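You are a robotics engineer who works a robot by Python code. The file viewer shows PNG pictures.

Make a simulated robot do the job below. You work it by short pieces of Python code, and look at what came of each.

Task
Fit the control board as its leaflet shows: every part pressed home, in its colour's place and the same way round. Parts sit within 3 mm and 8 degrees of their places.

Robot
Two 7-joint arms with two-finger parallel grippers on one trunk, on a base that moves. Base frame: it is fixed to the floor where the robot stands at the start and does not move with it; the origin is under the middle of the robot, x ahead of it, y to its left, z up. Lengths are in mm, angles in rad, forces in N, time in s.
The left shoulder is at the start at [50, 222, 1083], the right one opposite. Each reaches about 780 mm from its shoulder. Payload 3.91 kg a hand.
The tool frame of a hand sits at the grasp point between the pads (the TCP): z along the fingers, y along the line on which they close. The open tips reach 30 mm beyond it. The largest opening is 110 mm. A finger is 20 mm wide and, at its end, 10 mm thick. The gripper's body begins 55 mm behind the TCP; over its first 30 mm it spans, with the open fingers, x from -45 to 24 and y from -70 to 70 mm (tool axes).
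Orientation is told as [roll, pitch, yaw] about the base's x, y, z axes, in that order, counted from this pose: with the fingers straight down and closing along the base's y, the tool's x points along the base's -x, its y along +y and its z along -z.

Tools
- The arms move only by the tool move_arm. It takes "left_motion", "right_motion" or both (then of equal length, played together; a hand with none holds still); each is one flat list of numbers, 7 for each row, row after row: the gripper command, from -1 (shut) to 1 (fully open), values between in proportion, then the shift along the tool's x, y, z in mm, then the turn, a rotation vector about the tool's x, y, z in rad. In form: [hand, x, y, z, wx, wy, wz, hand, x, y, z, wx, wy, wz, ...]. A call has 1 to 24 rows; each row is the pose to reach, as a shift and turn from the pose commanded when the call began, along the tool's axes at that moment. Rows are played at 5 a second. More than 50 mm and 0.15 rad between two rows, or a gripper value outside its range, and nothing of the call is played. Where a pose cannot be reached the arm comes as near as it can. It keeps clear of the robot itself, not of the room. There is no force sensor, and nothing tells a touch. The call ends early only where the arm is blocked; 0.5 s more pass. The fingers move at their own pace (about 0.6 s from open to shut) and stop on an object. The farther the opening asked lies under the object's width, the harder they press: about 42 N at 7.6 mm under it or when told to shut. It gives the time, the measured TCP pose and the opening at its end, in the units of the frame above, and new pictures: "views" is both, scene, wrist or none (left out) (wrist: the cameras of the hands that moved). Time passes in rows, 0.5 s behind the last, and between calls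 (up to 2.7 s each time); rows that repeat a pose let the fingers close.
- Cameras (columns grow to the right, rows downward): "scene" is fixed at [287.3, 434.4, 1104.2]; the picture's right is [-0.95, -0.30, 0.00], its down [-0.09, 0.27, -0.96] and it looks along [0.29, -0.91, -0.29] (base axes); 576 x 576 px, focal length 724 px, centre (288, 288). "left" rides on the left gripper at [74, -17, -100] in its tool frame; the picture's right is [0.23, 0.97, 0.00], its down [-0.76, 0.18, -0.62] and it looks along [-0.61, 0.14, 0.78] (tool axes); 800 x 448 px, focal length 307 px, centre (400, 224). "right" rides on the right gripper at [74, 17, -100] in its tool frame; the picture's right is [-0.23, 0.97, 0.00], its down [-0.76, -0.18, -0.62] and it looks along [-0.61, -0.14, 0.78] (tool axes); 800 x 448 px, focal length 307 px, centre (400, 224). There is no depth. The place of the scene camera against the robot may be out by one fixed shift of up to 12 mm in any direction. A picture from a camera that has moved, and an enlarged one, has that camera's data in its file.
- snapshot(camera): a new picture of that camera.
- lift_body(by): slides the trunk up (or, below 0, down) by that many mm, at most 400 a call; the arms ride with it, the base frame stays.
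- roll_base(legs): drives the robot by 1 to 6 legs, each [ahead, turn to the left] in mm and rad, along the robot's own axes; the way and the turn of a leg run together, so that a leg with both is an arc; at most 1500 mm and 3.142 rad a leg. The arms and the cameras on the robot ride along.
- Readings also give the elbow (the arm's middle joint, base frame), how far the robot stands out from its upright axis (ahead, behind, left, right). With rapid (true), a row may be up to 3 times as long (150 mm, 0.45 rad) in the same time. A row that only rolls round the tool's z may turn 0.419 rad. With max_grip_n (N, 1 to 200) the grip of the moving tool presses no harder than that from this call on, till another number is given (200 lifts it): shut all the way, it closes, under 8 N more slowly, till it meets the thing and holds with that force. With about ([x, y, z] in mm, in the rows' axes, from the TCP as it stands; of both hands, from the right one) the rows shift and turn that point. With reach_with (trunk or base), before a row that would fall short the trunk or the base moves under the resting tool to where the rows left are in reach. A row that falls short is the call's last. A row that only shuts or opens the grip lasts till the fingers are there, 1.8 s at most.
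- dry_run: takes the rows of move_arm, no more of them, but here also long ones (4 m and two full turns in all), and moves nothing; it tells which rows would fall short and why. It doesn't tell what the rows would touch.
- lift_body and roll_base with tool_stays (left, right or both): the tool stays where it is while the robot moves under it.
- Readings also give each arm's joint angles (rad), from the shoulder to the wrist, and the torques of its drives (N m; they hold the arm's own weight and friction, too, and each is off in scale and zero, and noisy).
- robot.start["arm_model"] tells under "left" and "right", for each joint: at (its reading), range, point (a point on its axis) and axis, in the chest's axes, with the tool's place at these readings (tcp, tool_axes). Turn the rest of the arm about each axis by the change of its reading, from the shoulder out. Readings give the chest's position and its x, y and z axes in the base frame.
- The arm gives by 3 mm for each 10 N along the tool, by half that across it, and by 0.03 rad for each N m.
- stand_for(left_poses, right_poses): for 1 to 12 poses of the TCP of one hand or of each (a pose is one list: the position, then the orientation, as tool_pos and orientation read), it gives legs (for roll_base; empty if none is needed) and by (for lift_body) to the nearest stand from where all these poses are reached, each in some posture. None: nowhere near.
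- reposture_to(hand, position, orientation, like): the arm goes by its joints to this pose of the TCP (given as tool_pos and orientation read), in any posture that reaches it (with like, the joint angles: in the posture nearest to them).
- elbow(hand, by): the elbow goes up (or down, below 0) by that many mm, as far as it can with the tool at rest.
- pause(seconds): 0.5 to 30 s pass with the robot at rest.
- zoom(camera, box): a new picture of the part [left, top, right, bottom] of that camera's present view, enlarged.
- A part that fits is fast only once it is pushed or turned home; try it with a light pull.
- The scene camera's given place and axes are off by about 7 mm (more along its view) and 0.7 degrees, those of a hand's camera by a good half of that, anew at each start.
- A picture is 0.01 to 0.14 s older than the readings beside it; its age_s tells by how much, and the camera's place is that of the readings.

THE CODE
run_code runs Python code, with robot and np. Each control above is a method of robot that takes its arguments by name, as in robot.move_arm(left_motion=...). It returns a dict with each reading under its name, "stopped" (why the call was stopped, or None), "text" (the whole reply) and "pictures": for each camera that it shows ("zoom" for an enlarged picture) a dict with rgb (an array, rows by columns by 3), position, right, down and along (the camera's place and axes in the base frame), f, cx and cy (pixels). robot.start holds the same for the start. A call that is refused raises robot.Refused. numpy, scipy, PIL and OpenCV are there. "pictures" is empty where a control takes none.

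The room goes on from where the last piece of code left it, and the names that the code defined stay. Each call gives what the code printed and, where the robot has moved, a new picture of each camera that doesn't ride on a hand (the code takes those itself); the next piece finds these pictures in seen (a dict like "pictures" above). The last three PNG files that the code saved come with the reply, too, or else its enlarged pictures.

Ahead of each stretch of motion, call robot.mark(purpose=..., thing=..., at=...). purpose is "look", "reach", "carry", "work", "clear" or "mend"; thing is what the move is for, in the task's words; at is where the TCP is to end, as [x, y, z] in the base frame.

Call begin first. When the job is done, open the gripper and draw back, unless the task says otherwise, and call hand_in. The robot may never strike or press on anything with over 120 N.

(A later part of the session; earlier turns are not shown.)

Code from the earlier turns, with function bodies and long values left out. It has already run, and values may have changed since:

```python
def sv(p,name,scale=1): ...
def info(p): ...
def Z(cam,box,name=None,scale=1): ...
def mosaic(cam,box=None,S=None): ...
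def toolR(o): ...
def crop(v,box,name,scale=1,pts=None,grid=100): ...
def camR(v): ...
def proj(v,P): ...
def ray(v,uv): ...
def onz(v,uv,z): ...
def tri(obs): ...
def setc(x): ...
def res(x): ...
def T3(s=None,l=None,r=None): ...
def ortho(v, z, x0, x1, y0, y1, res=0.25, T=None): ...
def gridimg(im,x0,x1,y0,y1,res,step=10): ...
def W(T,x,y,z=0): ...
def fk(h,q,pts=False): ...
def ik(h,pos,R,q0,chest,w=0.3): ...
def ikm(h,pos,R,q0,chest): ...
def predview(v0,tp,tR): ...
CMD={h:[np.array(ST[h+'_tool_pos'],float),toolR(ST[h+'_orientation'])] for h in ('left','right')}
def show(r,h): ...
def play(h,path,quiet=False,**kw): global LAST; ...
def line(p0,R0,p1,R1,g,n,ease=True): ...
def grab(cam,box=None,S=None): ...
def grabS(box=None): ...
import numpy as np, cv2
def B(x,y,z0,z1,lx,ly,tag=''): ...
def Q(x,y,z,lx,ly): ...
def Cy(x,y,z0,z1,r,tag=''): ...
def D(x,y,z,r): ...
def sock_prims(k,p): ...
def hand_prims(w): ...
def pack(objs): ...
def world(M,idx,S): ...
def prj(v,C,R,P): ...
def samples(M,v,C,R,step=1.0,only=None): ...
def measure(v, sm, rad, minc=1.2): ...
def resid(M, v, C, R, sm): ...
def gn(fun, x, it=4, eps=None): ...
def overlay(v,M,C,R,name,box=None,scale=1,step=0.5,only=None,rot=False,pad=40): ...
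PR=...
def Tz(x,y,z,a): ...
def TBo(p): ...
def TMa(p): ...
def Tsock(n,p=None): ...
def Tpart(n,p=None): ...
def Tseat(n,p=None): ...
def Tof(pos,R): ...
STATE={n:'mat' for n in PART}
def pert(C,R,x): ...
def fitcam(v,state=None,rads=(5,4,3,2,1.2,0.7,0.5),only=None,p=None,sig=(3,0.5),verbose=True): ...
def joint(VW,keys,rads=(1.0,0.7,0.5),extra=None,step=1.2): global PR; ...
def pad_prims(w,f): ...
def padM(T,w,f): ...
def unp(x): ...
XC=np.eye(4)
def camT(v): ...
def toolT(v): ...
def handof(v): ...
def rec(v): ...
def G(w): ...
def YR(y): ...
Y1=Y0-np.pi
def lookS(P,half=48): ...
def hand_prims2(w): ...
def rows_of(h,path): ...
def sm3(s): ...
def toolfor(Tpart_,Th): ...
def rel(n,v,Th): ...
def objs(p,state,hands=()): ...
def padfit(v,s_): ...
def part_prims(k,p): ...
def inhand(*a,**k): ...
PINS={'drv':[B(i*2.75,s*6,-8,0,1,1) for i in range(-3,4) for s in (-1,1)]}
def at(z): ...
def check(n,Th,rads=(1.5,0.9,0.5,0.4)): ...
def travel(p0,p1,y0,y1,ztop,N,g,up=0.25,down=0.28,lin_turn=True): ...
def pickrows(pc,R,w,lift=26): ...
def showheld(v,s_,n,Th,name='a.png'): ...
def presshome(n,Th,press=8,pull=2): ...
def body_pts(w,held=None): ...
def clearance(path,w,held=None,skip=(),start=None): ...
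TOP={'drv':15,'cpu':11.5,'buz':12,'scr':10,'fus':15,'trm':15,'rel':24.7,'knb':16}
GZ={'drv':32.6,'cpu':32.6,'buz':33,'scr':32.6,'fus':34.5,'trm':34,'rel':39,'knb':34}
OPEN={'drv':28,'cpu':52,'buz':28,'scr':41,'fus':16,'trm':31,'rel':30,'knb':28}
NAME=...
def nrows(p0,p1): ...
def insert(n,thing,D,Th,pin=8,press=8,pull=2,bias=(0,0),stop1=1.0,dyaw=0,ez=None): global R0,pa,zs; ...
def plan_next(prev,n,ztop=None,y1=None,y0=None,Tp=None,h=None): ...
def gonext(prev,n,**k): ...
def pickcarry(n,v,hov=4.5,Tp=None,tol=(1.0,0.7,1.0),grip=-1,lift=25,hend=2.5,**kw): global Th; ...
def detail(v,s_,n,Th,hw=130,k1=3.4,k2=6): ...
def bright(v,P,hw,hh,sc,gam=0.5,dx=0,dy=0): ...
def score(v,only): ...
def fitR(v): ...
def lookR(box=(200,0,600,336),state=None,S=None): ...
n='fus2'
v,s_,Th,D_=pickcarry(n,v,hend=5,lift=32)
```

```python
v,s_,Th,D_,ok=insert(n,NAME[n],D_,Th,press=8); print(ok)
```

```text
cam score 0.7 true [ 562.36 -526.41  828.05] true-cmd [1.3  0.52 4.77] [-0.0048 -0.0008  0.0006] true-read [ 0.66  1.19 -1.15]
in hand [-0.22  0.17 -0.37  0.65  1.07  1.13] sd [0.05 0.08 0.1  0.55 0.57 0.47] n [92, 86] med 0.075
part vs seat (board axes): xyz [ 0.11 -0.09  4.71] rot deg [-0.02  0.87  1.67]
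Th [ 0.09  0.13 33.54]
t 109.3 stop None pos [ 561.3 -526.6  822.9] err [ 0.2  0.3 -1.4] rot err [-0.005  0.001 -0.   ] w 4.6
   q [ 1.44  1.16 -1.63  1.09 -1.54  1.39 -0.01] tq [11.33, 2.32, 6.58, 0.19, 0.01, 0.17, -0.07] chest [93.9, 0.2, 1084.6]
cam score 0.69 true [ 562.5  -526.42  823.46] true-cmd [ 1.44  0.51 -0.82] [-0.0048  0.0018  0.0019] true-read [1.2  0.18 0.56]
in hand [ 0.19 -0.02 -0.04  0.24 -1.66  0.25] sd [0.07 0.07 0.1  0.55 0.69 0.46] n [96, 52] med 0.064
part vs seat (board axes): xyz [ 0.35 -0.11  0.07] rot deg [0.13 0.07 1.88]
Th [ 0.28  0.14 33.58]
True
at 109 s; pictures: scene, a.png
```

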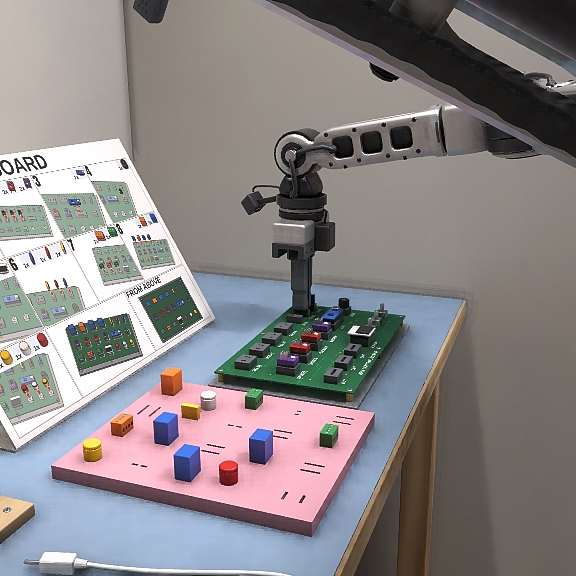

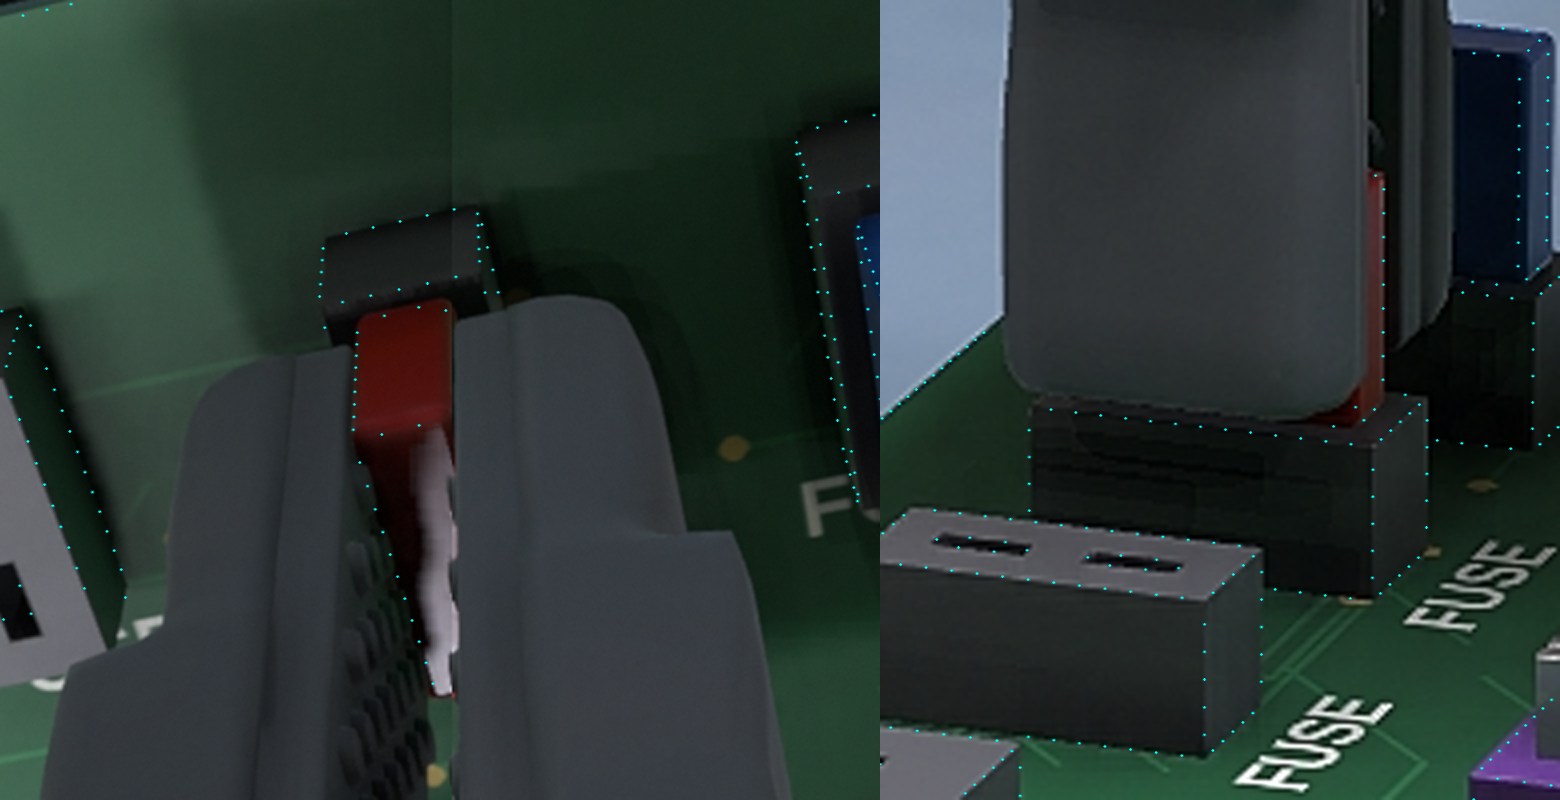

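```python
OPEN['fus']=14; EM=np.array([-0.3,0.5,0.3])
v=gonext('fus2','fus1',h=22); n='fus1'
```

```text
[(9.9, 'F.fus3'), (12.7, 'F.fus3'), (10.5, 'F.fus2'), (20.8, 'F.fus2'), (30.2, 'S.rel4'), (30.2, 'S.rel3'), (30.2, 'S.rel2'), (30.2, 'S.rel1'), (30.8, 'S.rel1'), (28.6, 'P.knb2'), (21.7, 'P.knb2'), (14.8, 'P.knb2'), (11.6, 'P.knb2'), (3.9, 'P.knb2'), (3.5, 'P.knb2'), (3.5, 'P.knb2'), (3.5, 'P.knb2')]
t 113.7 stop None pos [ 585.1 -194.3  807.9] err [ 0.8  0.6 -0.2] rot err [-0.003 -0.001 -0.   ] w 13.8
   q [ 1.45  0.68 -1.68  1.53 -1.66  1.39  0.91] tq [12.96, 0.43, 6.72, 0.54, -0.12, -0.06, -0.03] chest [93.7, 0.3, 1084.1]
cam score 0.63 true [ 585.32 -193.94  807.67] true-cmd [ 1.05  0.96 -0.41] [-0.0038  0.0002  0.0006] true-read [ 0.22  0.36 -0.23]
tool vs part [ 1.33  0.52 33.79]
at 114 s; pictures: scene, a.png
```

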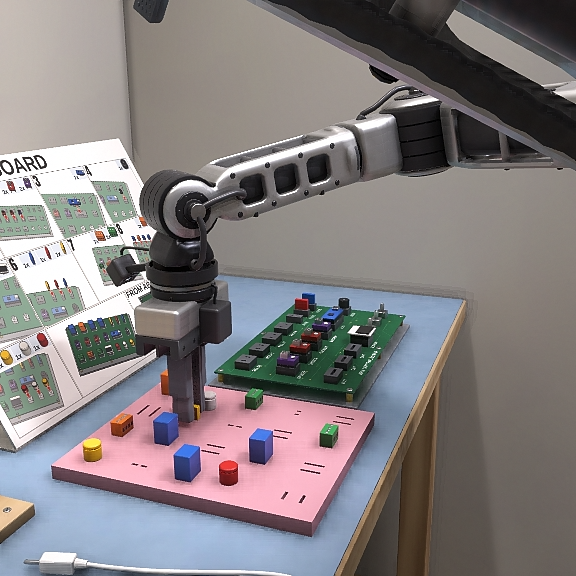

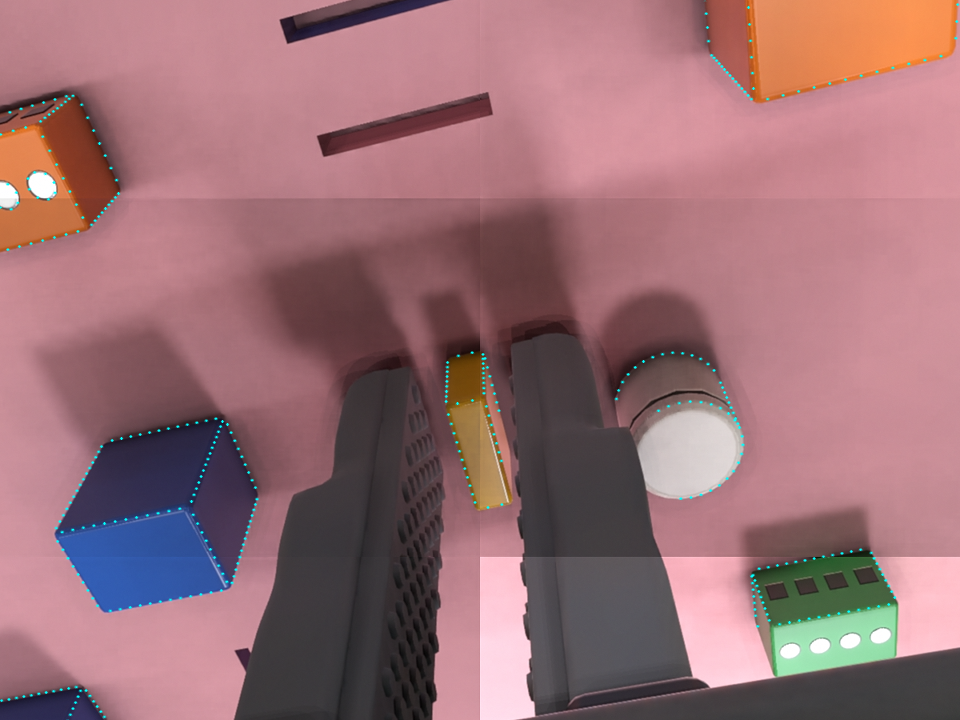

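```python
EB=np.array([0.9,0.4,0.3])
v,s_,Th,D_=pickcarry(n,v,hend=5,lift=30)
```

```text
corrected [-1.35 -0.46  0.71]
[(17.9, 'P.knb2'), (19.2, 'P.knb2'), (25.1, 'P.knb2'), (36.3, 'P.knb2'), (28.2, 'S.rel1'), (28.2, 'S.rel1'), (28.2, 'S.rel2'), (28.2, 'S.rel3'), (25.9, 'S.rel4'), (19.4, 'S.fus1'), (12.4, 'S.fus1'), (9.2, 'S.fus1'), (4.2, 'S.fus1')]
t 117.7 stop None pos [ 564.3 -496.6  836.1] err [ 1.2  0.2 -0.4] rot err [-0.003 -0.001 -0.   ] w 4.7
   q [ 1.52  1.17 -1.68  1.21 -1.54  1.41  0.1 ] tq [10.17, 0.78, 6.27, 0.18, -0.04, -0.09, -0.03] chest [94.2, -0.2, 1080.0]
cam score 0.66 true [ 564.37 -495.54  836.67] true-cmd [1.32 1.27 0.16] [-0.0037  0.0006  0.0018] true-read [0.07 1.06 0.57]
in hand [-0.28 -0.15  1.49  0.7  -0.78  1.05] sd [0.04 0.06 0.07 0.46 0.41 0.48] n [102, 142] med 0.161
part vs seat (board axes): xyz [ 0.08  0.61 13.86] rot deg [ 0.19 -0.42  1.3 ]
Th [-0.28  0.41 33.01]
tips [0.14 0.64 5.86 1.  ]
at 118 s; pictures: scene, a.png
```

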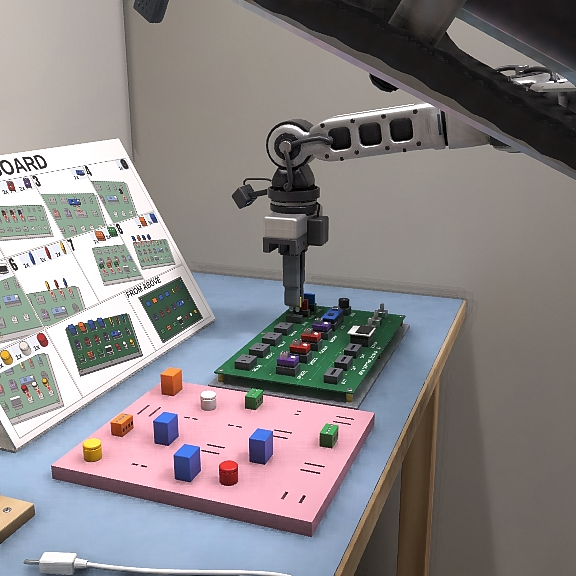

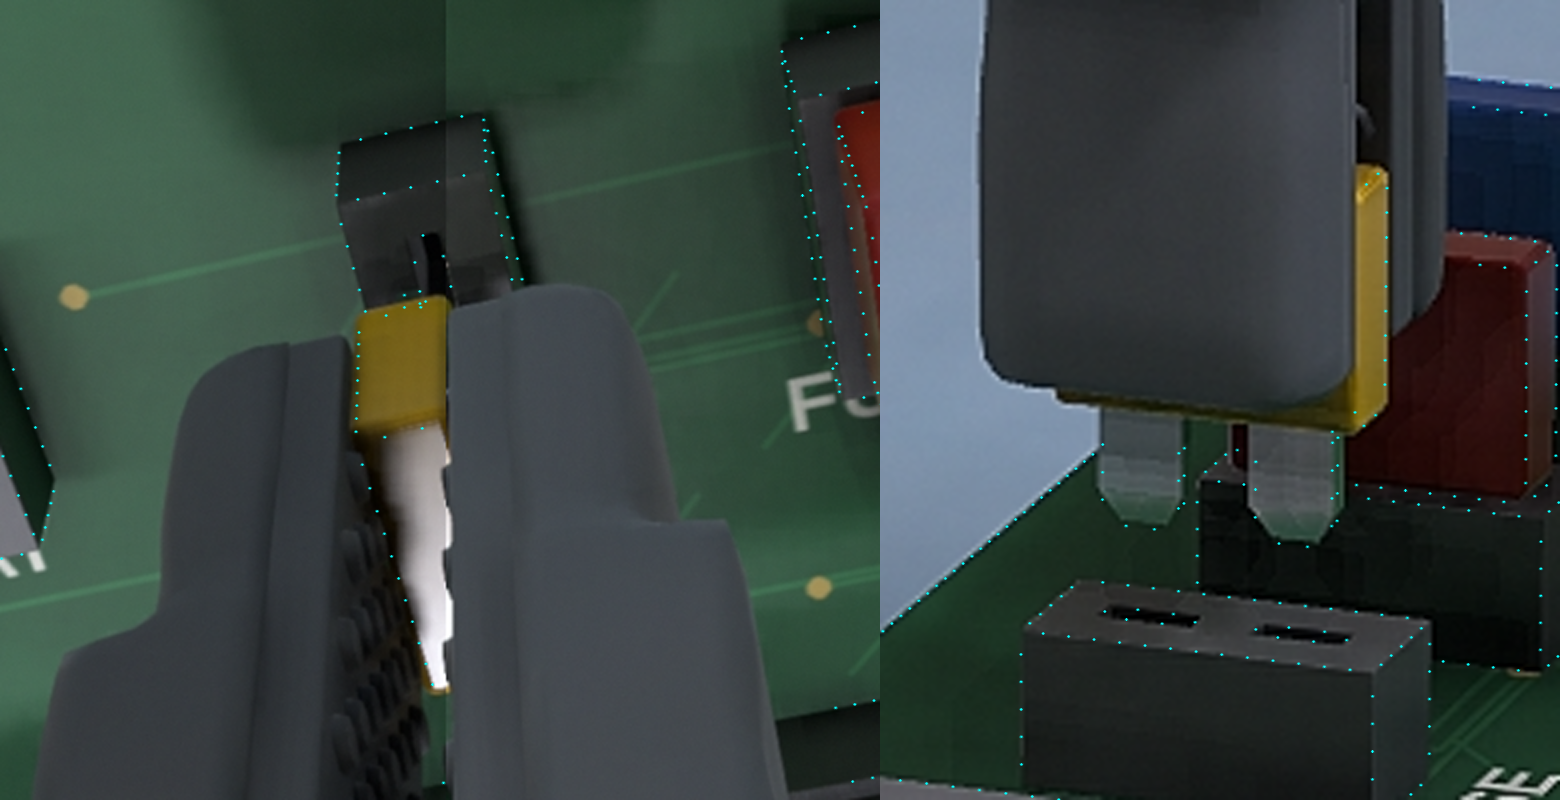

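```python
v,s_,Th,D_,ok=insert(n,NAME[n],D_,Th,press=8); print(ok)
```

```text
cam score 0.66 true [ 564.16 -496.44  827.75] true-cmd [1.27 0.98 4.64] [-0.004  -0.0016  0.0006] true-read [0.06 0.46 1.35]
in hand [-0.07  0.17 -0.58  0.47 -0.52  0.57] sd [0.06 0.08 0.07 0.55 0.5  0.47] n [99, 99] med 0.12
part vs seat (board axes): xyz [-0.07 -0.14  4.35] rot deg [ 0.45 -0.84  1.56]
Th [-0.35  0.23 33.59]
t 120.1 stop None pos [ 563.5 -496.4  824.3] err [0.6 1.  0.2] rot err [-0.008 -0.003 -0.001] w 4.7
   q [ 1.48  1.16 -1.68  1.21 -1.54  1.38  0.1 ] tq [10.49, 1.79, 6.2, 0.66, 0.21, 0.63, -0.01] chest [93.8, 0.7, 1080.1]
cam score 0.65 true [ 564.47 -496.35  823.77] true-cmd [ 1.58  1.07 -0.34] [-0.0062 -0.0025  0.0012] true-read [ 0.97  0.05 -0.53]
in hand [ 0.03  0.08 -0.78 -0.04 -0.68 -0.07] sd [0.07 0.08 0.13 0.54 0.65 0.47] n [95, 48] med 0.09
part vs seat (board axes): xyz [ 0.3  -0.02 -0.4 ] rot deg [ 0.31 -1.29  1.56]
Th [-0.31  0.14 34.37]
True
at 120 s; pictures: scene, a.png
```

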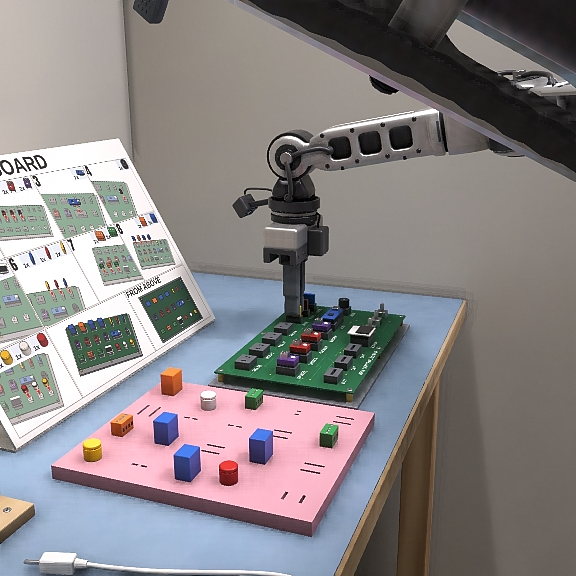

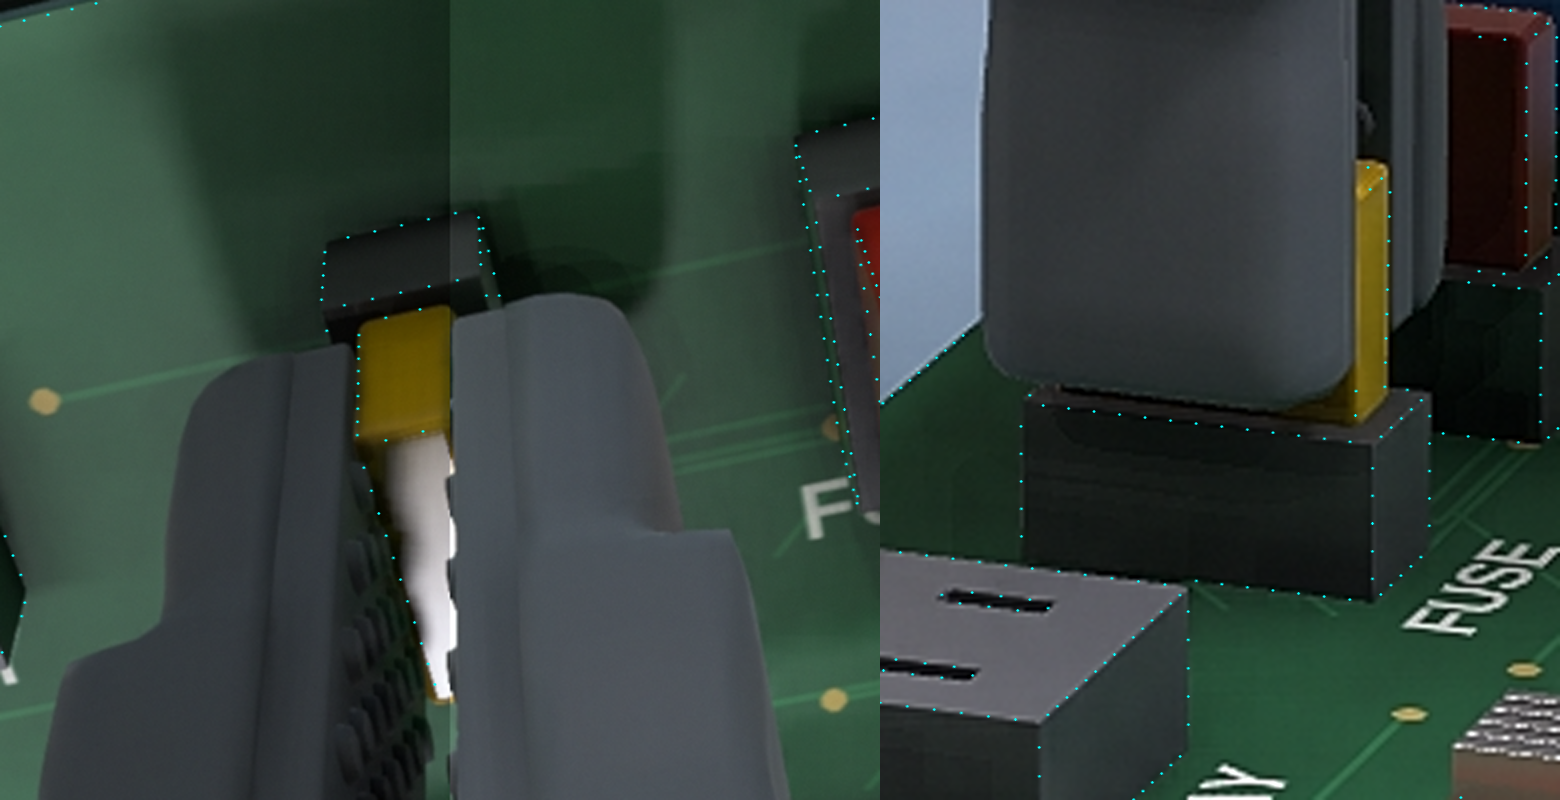

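```python
OPEN['trm']=29; EM=np.array([0.2,0.7,0.4])
PINS['trm']=[B(0,0,-8,0,2.6,15.4)]
v=gonext('fus1','trm3',ztop=853); n='trm3'
s_=lookS(Tseat('fus2')[:3,3]); M=pack(objs(PR,STATE,handof(v))); _=overlay(s_,M,s_['C'],s_['Rc'],'b.png',[170,150,420,380],4,step=1.5)
```

```text
[(9.4, 'F.fus2'), (12.2, 'F.fus2'), (12.3, 'F.fus1'), (17.4, 'F.fus1'), (18.4, 'F.drv3'), (18.3, 'F.drv3'), (18.5, 'F.drv2'), (26.5, 'F.drv1'), (33.6, 'S.trm1'), (30.8, 'P.trm3'), (20.6, 'P.trm3'), (10.3, 'P.trm3'), (6.0, 'P.trm3'), (3.5, 'P.trm3'), (3.5, 'P.trm3'), (3.5, 'P.trm3')]
t 124.3 stop None pos [ 434.2 -185.9  808.1] err [0.3 1.2 0.6] rot err [ 0.004 -0.002 -0.001] w 28.6
   q [ 1.43  0.94 -1.74  2.19 -1.81  1.39  1.33] tq [9.1, 0.55, 5.95, 1.22, -0.08, -0.02, -0.09] chest [94.9, -0.5, 1082.2]
cam score 0.71 true [ 433.19 -186.14  807.18] true-cmd [-0.74  0.95 -0.29] [ 0.0024 -0.0013  0.0002] true-read [-1.01 -0.24 -0.92]
tool vs part [-0.95  0.21 33.31]
at 124 s; pictures: scene, a.png, b.png
```

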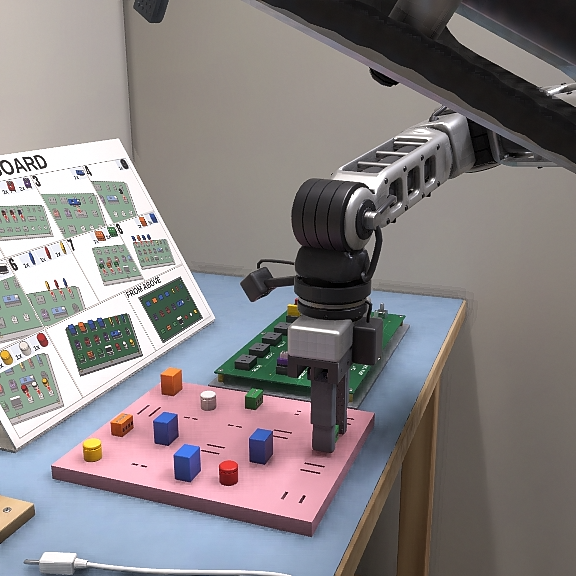

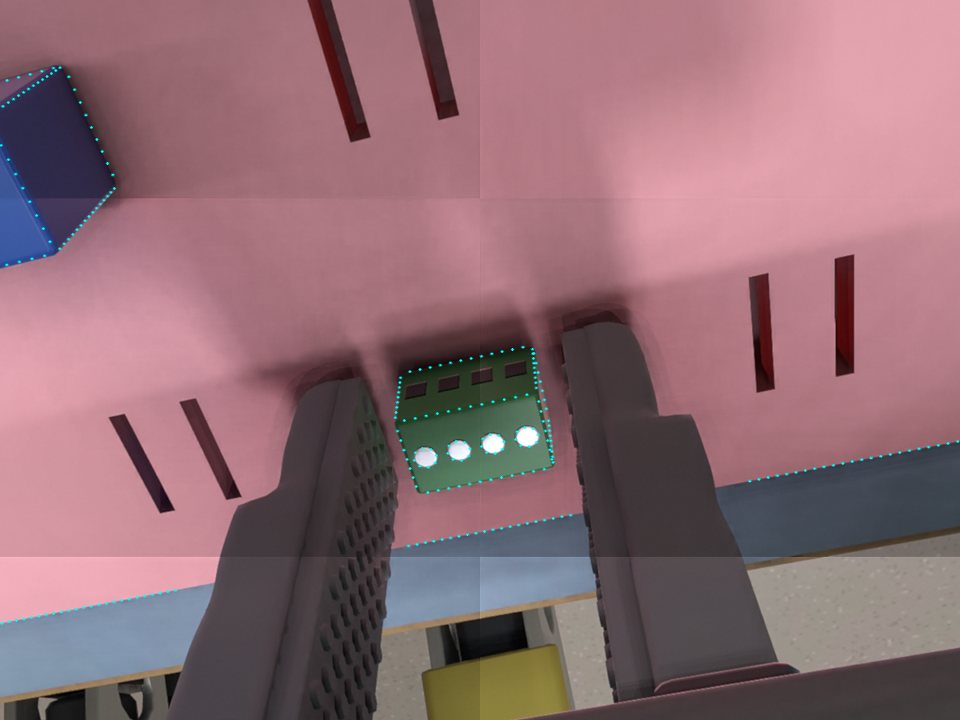

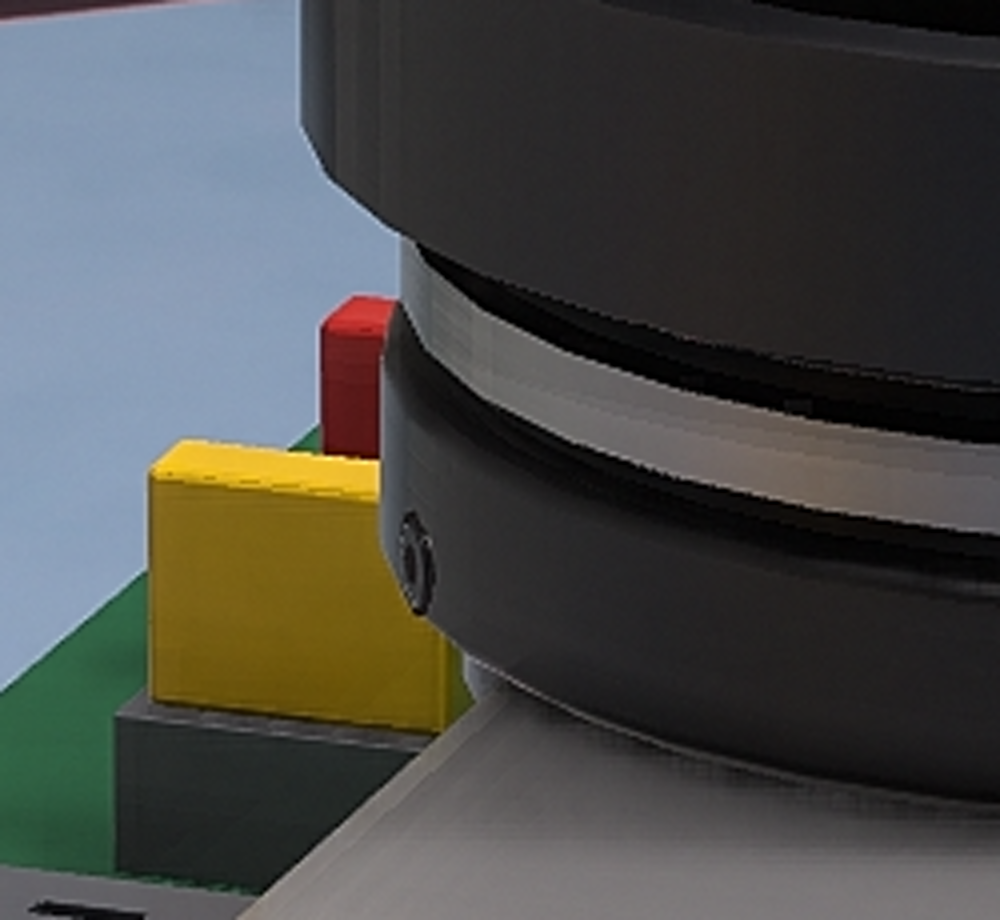

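```python
EB=np.array([0.2,0.2,0.5])
v,s_,Th,D_=pickcarry(n,v,hend=5)
detail(v,s_,n,Th,hw=130)
```

```text
[(39.9, 'P.rel4'), (50.3, 'P.rel4'), (55.2, 'S.trm1'), (31.1, 'S.trm1'), (28.9, 'S.trm1'), (28.9, 'S.trm1'), (24.5, 'S.trm3'), (14.5, 'S.trm3'), (9.0, 'S.trm3'), (4.0, 'S.trm3')]
t 127.7 stop None pos [ 456.2 -400.7  835.8] err [-1.4  0.1  0.7] rot err [ 0.004 -0.001 -0.001] w 19.7
   q [ 1.47  1.46 -1.66  1.94 -1.65  1.4   0.54] tq [6.82, 1.13, 6.74, 0.82, -0.13, -0.05, 0.0] chest [94.9, -0.5, 1082.1]
cam score 0.7 true [ 456.36 -401.3   835.62] true-cmd [-1.29 -0.47  0.5 ] [ 0.0044 -0.0032  0.    ] true-read [ 0.16 -0.6  -0.18]
in hand [-0.09  0.12  0.05 -0.15  0.26  0.61] sd [0.04 0.06 0.08 0.45 0.41 0.35] n [278, 71] med 0.075
part vs seat (board axes): xyz [-1.44 -0.47 12.56] rot deg [ 0.18 -0.02  0.51]
Th [ 0.86  0.13 33.26]
tips [-1.44 -0.45  4.56  1.  ]
at 128 s; pictures: scene, a.png, b.png
```

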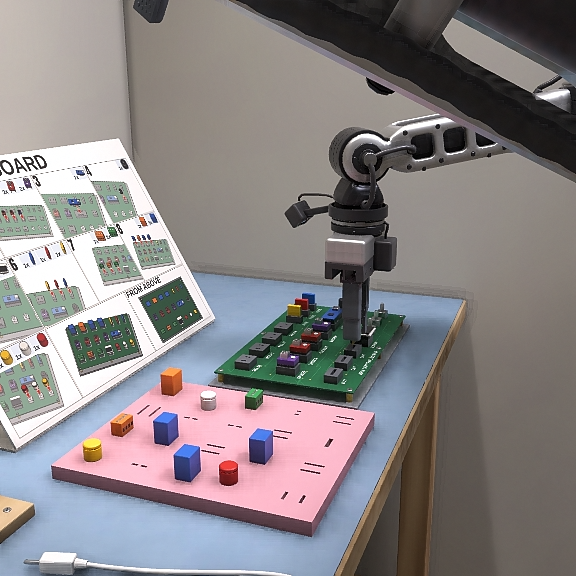

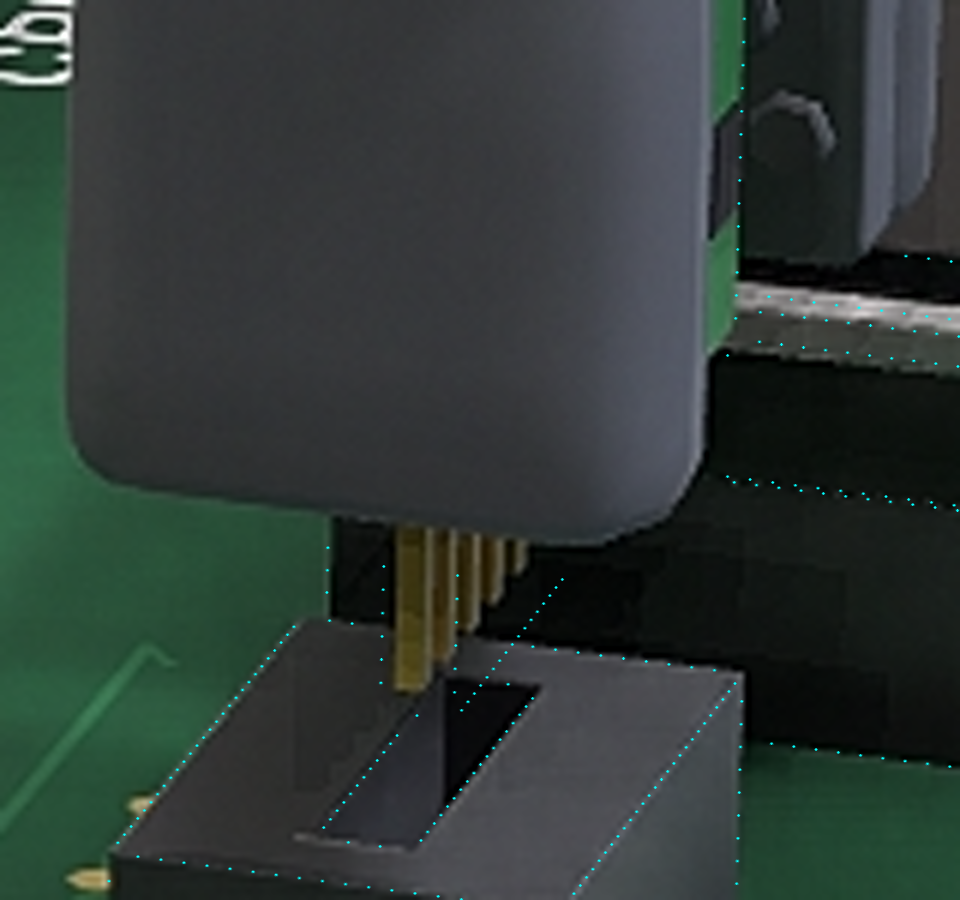

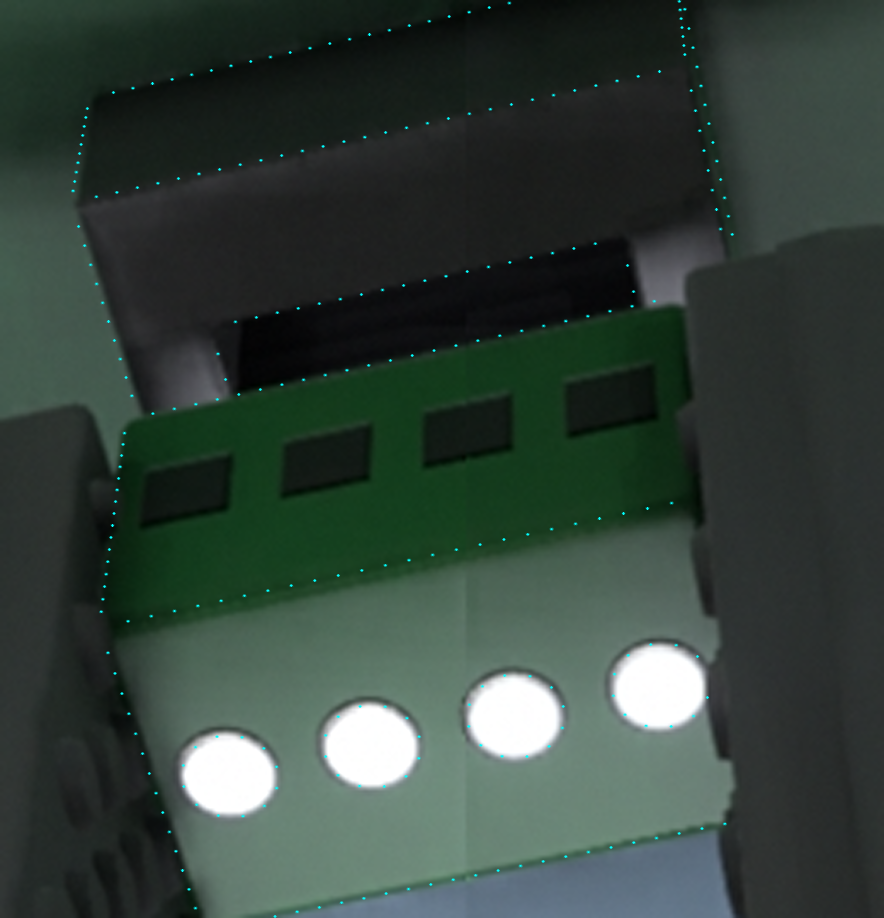

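```python
PINS['trm']=[B(0,i*2.88,-8,0,1,1) for i in (-2.5,-1.5,-.5,.5,1.5,2.5)]
Th=inhand(v,n,Th,s_,rads=(0.5,0.4,0.35),sig=(1,0.5,1.5,0.7,1.5,0.7)); D_=rel(n,v,Th); tip=D_@np.array([0,0,-8,1]); print('tips',tip.round(2))
assert abs(tip[0]+1.25)<0.3 and abs(tip[1]+0.45)<0.25
v,s_,Th,D_,ok=insert(n,NAME[n],D_,Th,press=8); print(ok)
```

```text
in hand [ 0.03 -0.02  0.03 -0.08  0.09 -0.06] sd [0.04 0.07 0.1  0.46 0.37 0.33] n [268, 118] med 0.076
part vs seat (board axes): xyz [-1.41 -0.49 12.58] rot deg [0.13 0.03 0.47]
tips [-1.42 -0.47  4.58  1.  ]
cam score 0.69 true [ 457.94 -400.77  827.2 ] true-cmd [-1.15 -0.34  3.87] [ 0.0038  0.0009 -0.0006] true-read [-0.46 -0.07 -0.4 ]
in hand [ 0.06 -0.02  0.03 -0.14 -0.7  -0.74] sd [0.04 0.07 0.1  0.46 0.4  0.36] n [293, 55] med 0.069
part vs seat (board axes): xyz [0.06 0.08 4.19] rot deg [ 0.   -0.14  0.02]
Th [ 0.95  0.16 33.2 ]
t 130.6 stop None pos [ 457.6 -401.5  821.8] err [-1.5 -1.1 -2.5] rot err [-0.001  0.002 -0.002] w 19.7
   q [ 1.44  1.45 -1.66  1.92 -1.66  1.37  0.55] tq [8.56, 1.23, 8.58, 1.56, 0.25, -0.32, -0.03] chest [94.3, -0.2, 1082.1]
cam score 0.71 true [ 457.89 -400.65  822.72] true-cmd [-1.2  -0.21 -1.62] [ 0.0011  0.0003 -0.0004] true-read [0.29 0.85 0.92]
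in hand [-0.09 -0.02 -0.07 -0.17  0.36  0.13] sd [0.06 0.07 0.11 0.51 0.41 0.43] n [293, 35] med 0.077
part vs seat (board axes): xyz [-0.07  0.1  -0.36] rot deg [-0.25  0.02  0.1 ]
Th [ 0.85  0.18 33.27]
True
at 131 s; pictures: scene, a.png
```

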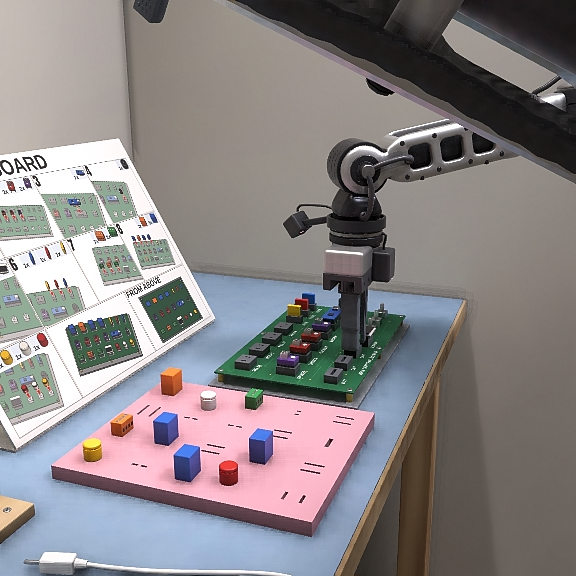

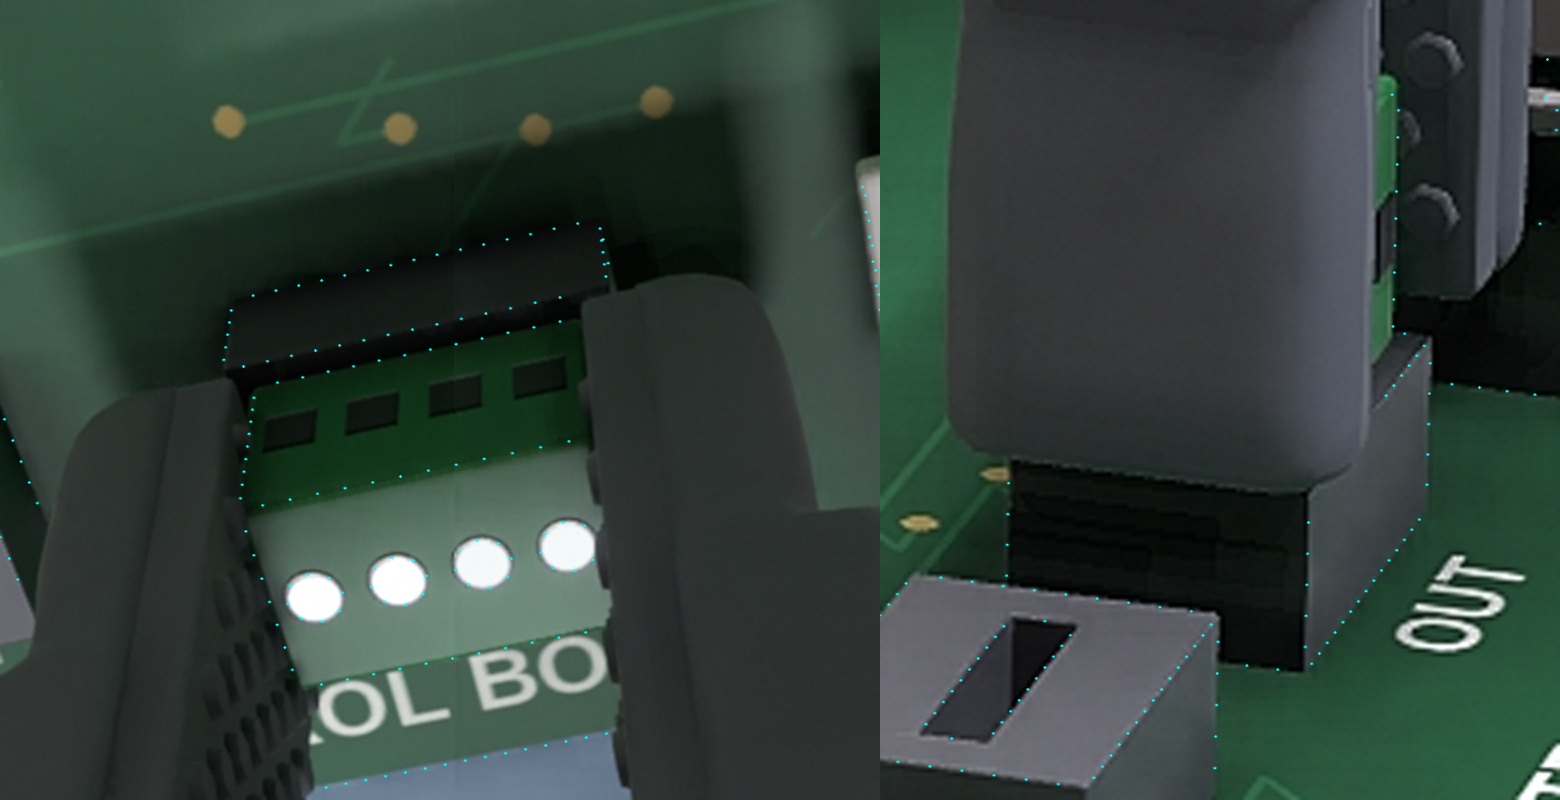

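```python
REL={'trm':26.5,'rel':27,'knb':24}
def plan_next(prev,n,ztop=None,y1=None,y0=None,Tp=None,h=None):
    y1=Y1 if y1 is None else y1; y0=Y1 if y0 is None else y0; Tp=Tpart(n) if Tp is None else Tp
    p0,R0=CMD['right']; k=prev[:3]; g0=G(REL.get(k,OPEN[k])); g1=G(OPEN[n[:3]])
    if abs(g0-g1)*55<3.1: g1=g0
    rise=max(TOP[k]-(GZ[k]-30)+3,12)
    pe=Tp[:3,3]+[0,0,GZ[n[:3]]]-EM; ph=pe.copy(); h=h or max(TOP[n[:3]]-(GZ[n[:3]]-30)+5,16); ph[2]+=h
    a=p0+[0,0,rise]; ztop=ztop or max(a[2]+10,850)
    N=max(nrows(a,ph),int(np.ceil(abs(y1-y0)/0.149))); R1=YR(y1)
    last=(0.45*h,0.12*h,0) if h<22 else (0.58*h,0.25*h,0.06*h,0)
    return [(p0,R0,g0),(p0+[0,0,rise*0.35],R0,g0),(a,R0,g0)]+[(p,R,g0 if i<1 else g1) for i,(p,R,g) in enumerate(travel(a,ph,y0,y1,ztop,N,g1,down=0.32))]+[(pe+[0,0,z],R1,g1) for z in last]
def gonext(prev,n,**k):
    STATE[prev]='seat'; path=plan_next(prev,n,**k)
    c=clearance(path[:4],(path[0][2]+1)*55,skip=('S.'+prev,'F.'+prev))+clearance(path[4:],(path[-1][2]+1)*55,start=path[3][:2]); print(c)
    assert min(x[0] for x in c)>2.0
    robot.mark(purpose='reach',thing=NAME[n],at=path[-1][0].tolist())
    r=play('right',path); v=lookR()
    M=pack(objs(PR,STATE,handof(v))); _=overlay(v,M,v['C'],v['Rc'],'a.png',[200,200,1400,1100],0.8,step=1.5)
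    print('tool vs part',(np.linalg.inv(Tpart(n))@toolT(v))[:3,3].round(2))
    return v
OPEN['trm']=30
v=gonext('trm3','trm2',ztop=853,h=20); n='trm2'
```

```text
[(4.8, 'F.scr'), (4.3, 'F.scr'), (5.9, 'F.scr'), (13.1, 'F.scr'), (13.1, 'F.trm3'), (18.0, 'F.trm3'), (18.3, 'F.drv1'), (18.3, 'F.drv1'), (32.5, 'F.drv1'), (33.4, 'P.rel2'), (25.2, 'P.rel3'), (24.2, 'P.trm2'), (14.2, 'P.trm2'), (9.7, 'P.trm2'), (4.0, 'P.trm2'), (4.0, 'P.trm2'), (4.0, 'P.trm2')]
t 134.6 stop None pos [ 638.3 -147.4  807.8] err [1.9 0.3 0.3] rot err [ 0.001 -0.    -0.002] w 29.5
   q [ 1.46  0.44 -1.67  1.19 -1.61  1.4   0.82] tq [14.86, 0.05, 6.21, 0.25, -0.11, -0.05, -0.07] chest [94.7, 0.6, 1081.7]
cam score 0.74 true [ 637.96 -147.39  807.33] true-cmd [ 1.59  0.29 -0.15] [ 0.001  -0.0008 -0.001 ] true-read [-0.34  0.01 -0.47]
tool vs part [ 1.41 -0.35 33.45]
at 135 s; pictures: scene, a.png
```

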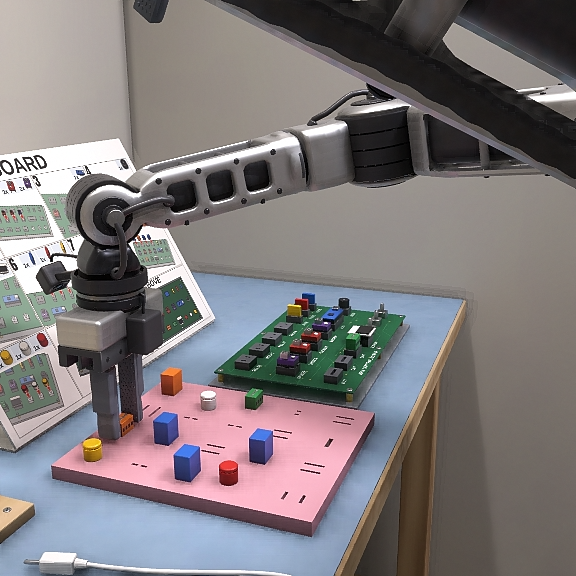

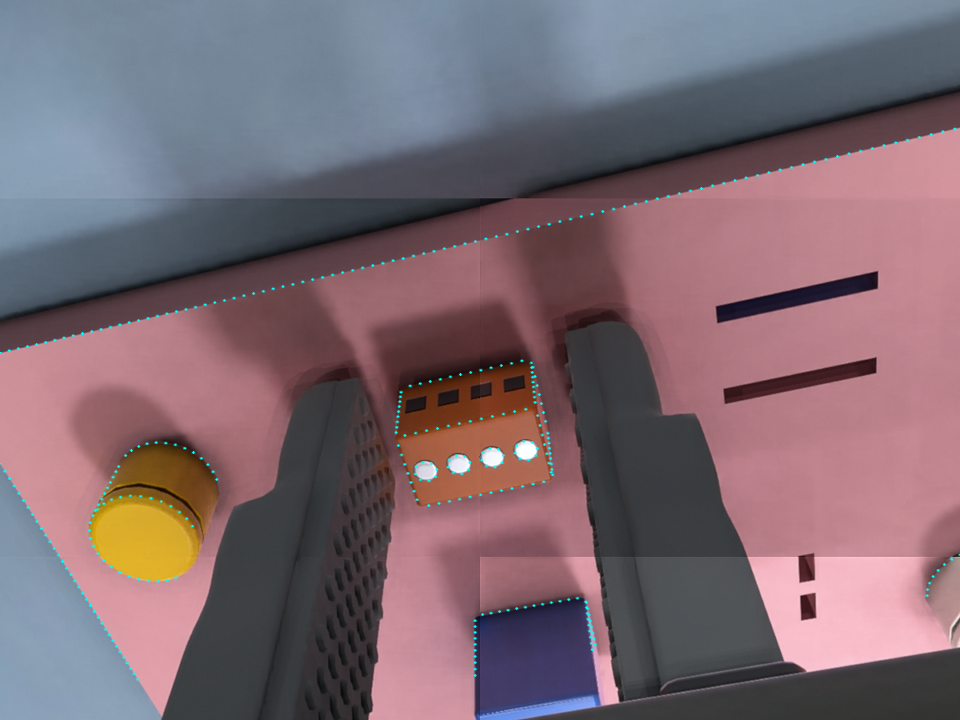

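```python
EB=np.array([-0.5,0.0,0.5])
v,s_,Th,D_=pickcarry(n,v,hend=6,lift=28,tol=(2,0.8,1.2))
```

```text
[(30.9, 'P.rel3'), (24.3, 'P.rel3'), (23.3, 'P.rel3'), (29.5, 'P.knb2'), (29.6, 'P.knb2'), (30.0, 'P.trm1'), (15.5, 'F.drv1'), (17.9, 'F.drv1'), (21.3, 'S.trm2'), (13.7, 'S.trm2'), (10.0, 'S.trm2'), (4.0, 'S.trm2')]
t 138.5 stop None pos [ 462.6 -359.9  836. ] err [-0.3 -0.   0.7] rot err [-0.001  0.    -0.002] w 19.8
   q [ 1.49  1.37 -1.69  1.99 -1.66  1.4   0.68] tq [7.73, 1.44, 6.71, 0.86, -0.03, 0.0, -0.05] chest [93.7, 0.6, 1083.9]
cam score 0.66 true [ 462.78 -360.12  835.99] true-cmd [-0.1  -0.27  0.73] [ 0.0007 -0.0002 -0.0005] true-read [ 0.18 -0.22 -0.01]
in hand [ 0.04 -0.03  0.15 -0.28 -0.86 -0.76] sd [0.02 0.06 0.04 0.42 0.3  0.32] n [298, 159] med 0.066
part vs seat (board axes): xyz [ 0.47 -0.27 12.87] rot deg [-0.12 -0.5   0.07]
Th [-1.37  0.28 33.31]
tips [ 0.54 -0.29  4.87  1.  ]
at 139 s; pictures: scene, a.png
```

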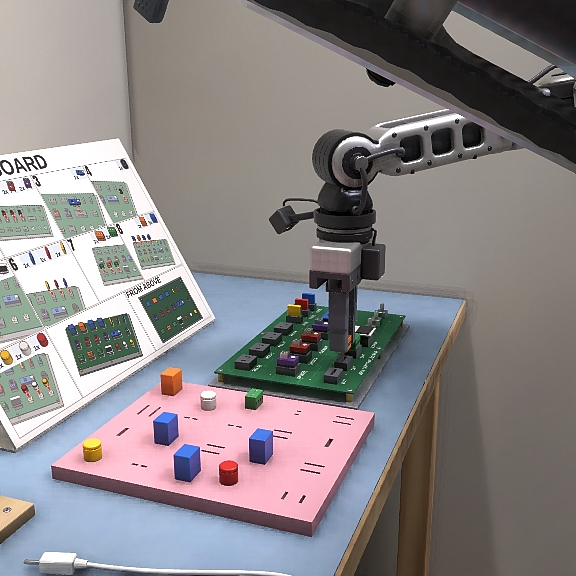

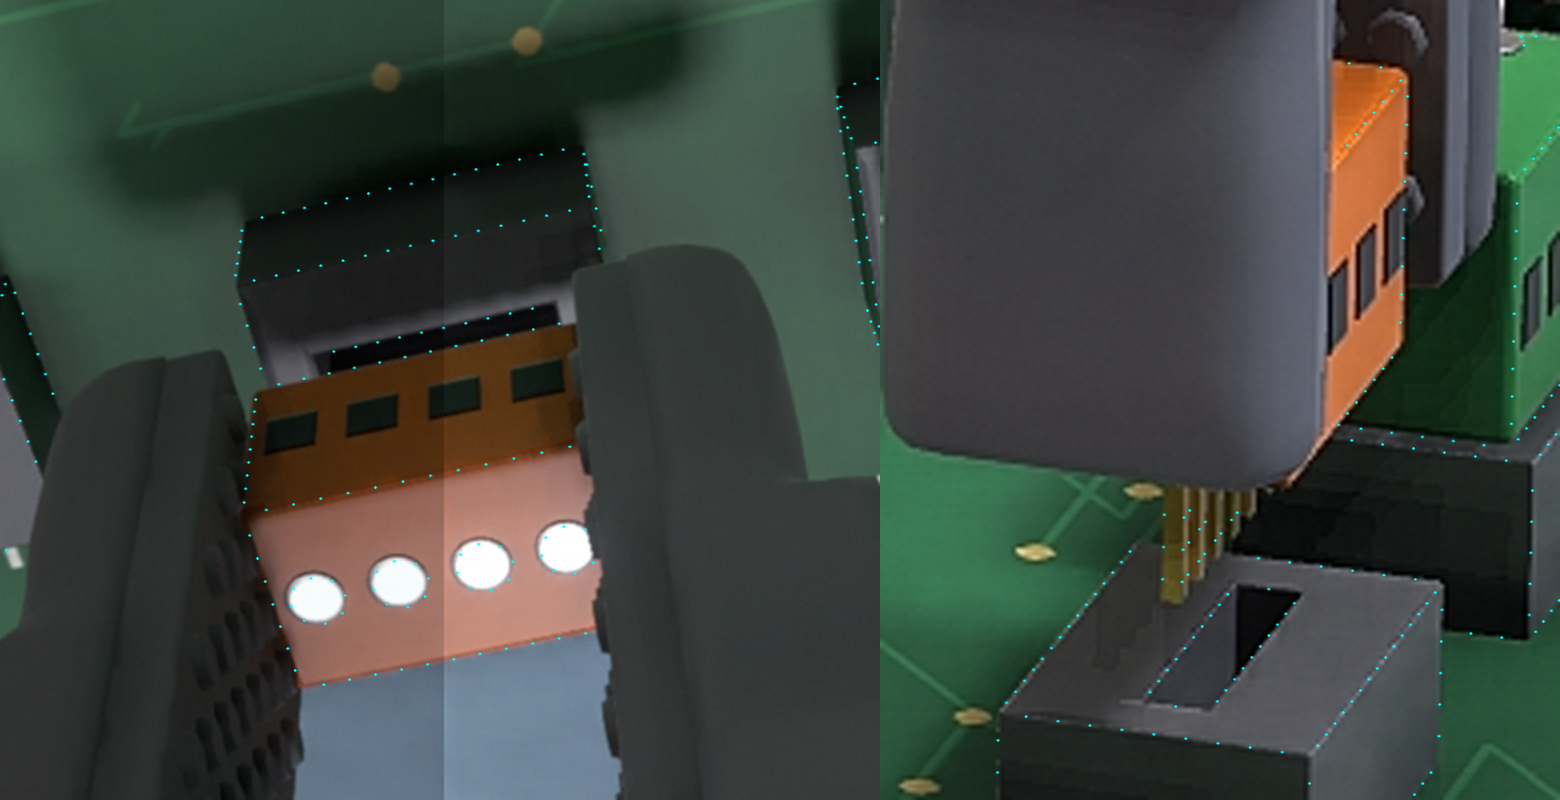

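```python
v,s_,Th,D_,ok=insert(n,NAME[n],D_,Th,press=8); print(ok)
```

```text
cam score 0.67 true [ 462.35 -359.72  827.7 ] true-cmd [-0.03 -0.18  4.28] [-0.0002 -0.0018 -0.0019] true-read [ 0.35  0.38 -0.3 ]
in hand [ 0.13 -0.1   0.12 -0.45 -1.01  0.05] sd [0.04 0.06 0.05 0.45 0.33 0.35] n [296, 103] med 0.098
part vs seat (board axes): xyz [ 0.2  -0.01  4.7 ] rot deg [-0.43 -1.18  0.02]
Th [-1.24  0.38 33.19]
t 141.1 stop None pos [ 461.5 -359.4  823.4] err [-0.9  0.1 -1. ] rot err [-0.001  0.004 -0.002] w 19.8
   q [ 1.46  1.36 -1.69  1.98 -1.68  1.37  0.68] tq [9.13, 0.81, 7.8, 1.01, -0.04, -0.23, -0.09] chest [93.7, 0.5, 1083.5]
cam score 0.68 true [ 462.51 -359.84  823.1 ] true-cmd [ 0.13 -0.3  -1.31] [ 0.0007  0.0025 -0.0014] true-read [ 1.01 -0.44 -0.3 ]
in hand [-0.25  0.05 -0.34 -0.32  0.88  0.38] sd [0.05 0.06 0.06 0.47 0.38 0.39] n [298, 66] med 0.068
part vs seat (board axes): xyz [-0.01 -0.06 -0.24] rot deg [-0.57 -0.43  0.26]
Th [-1.48  0.33 33.54]
True
at 141 s; pictures: scene, a.png
```

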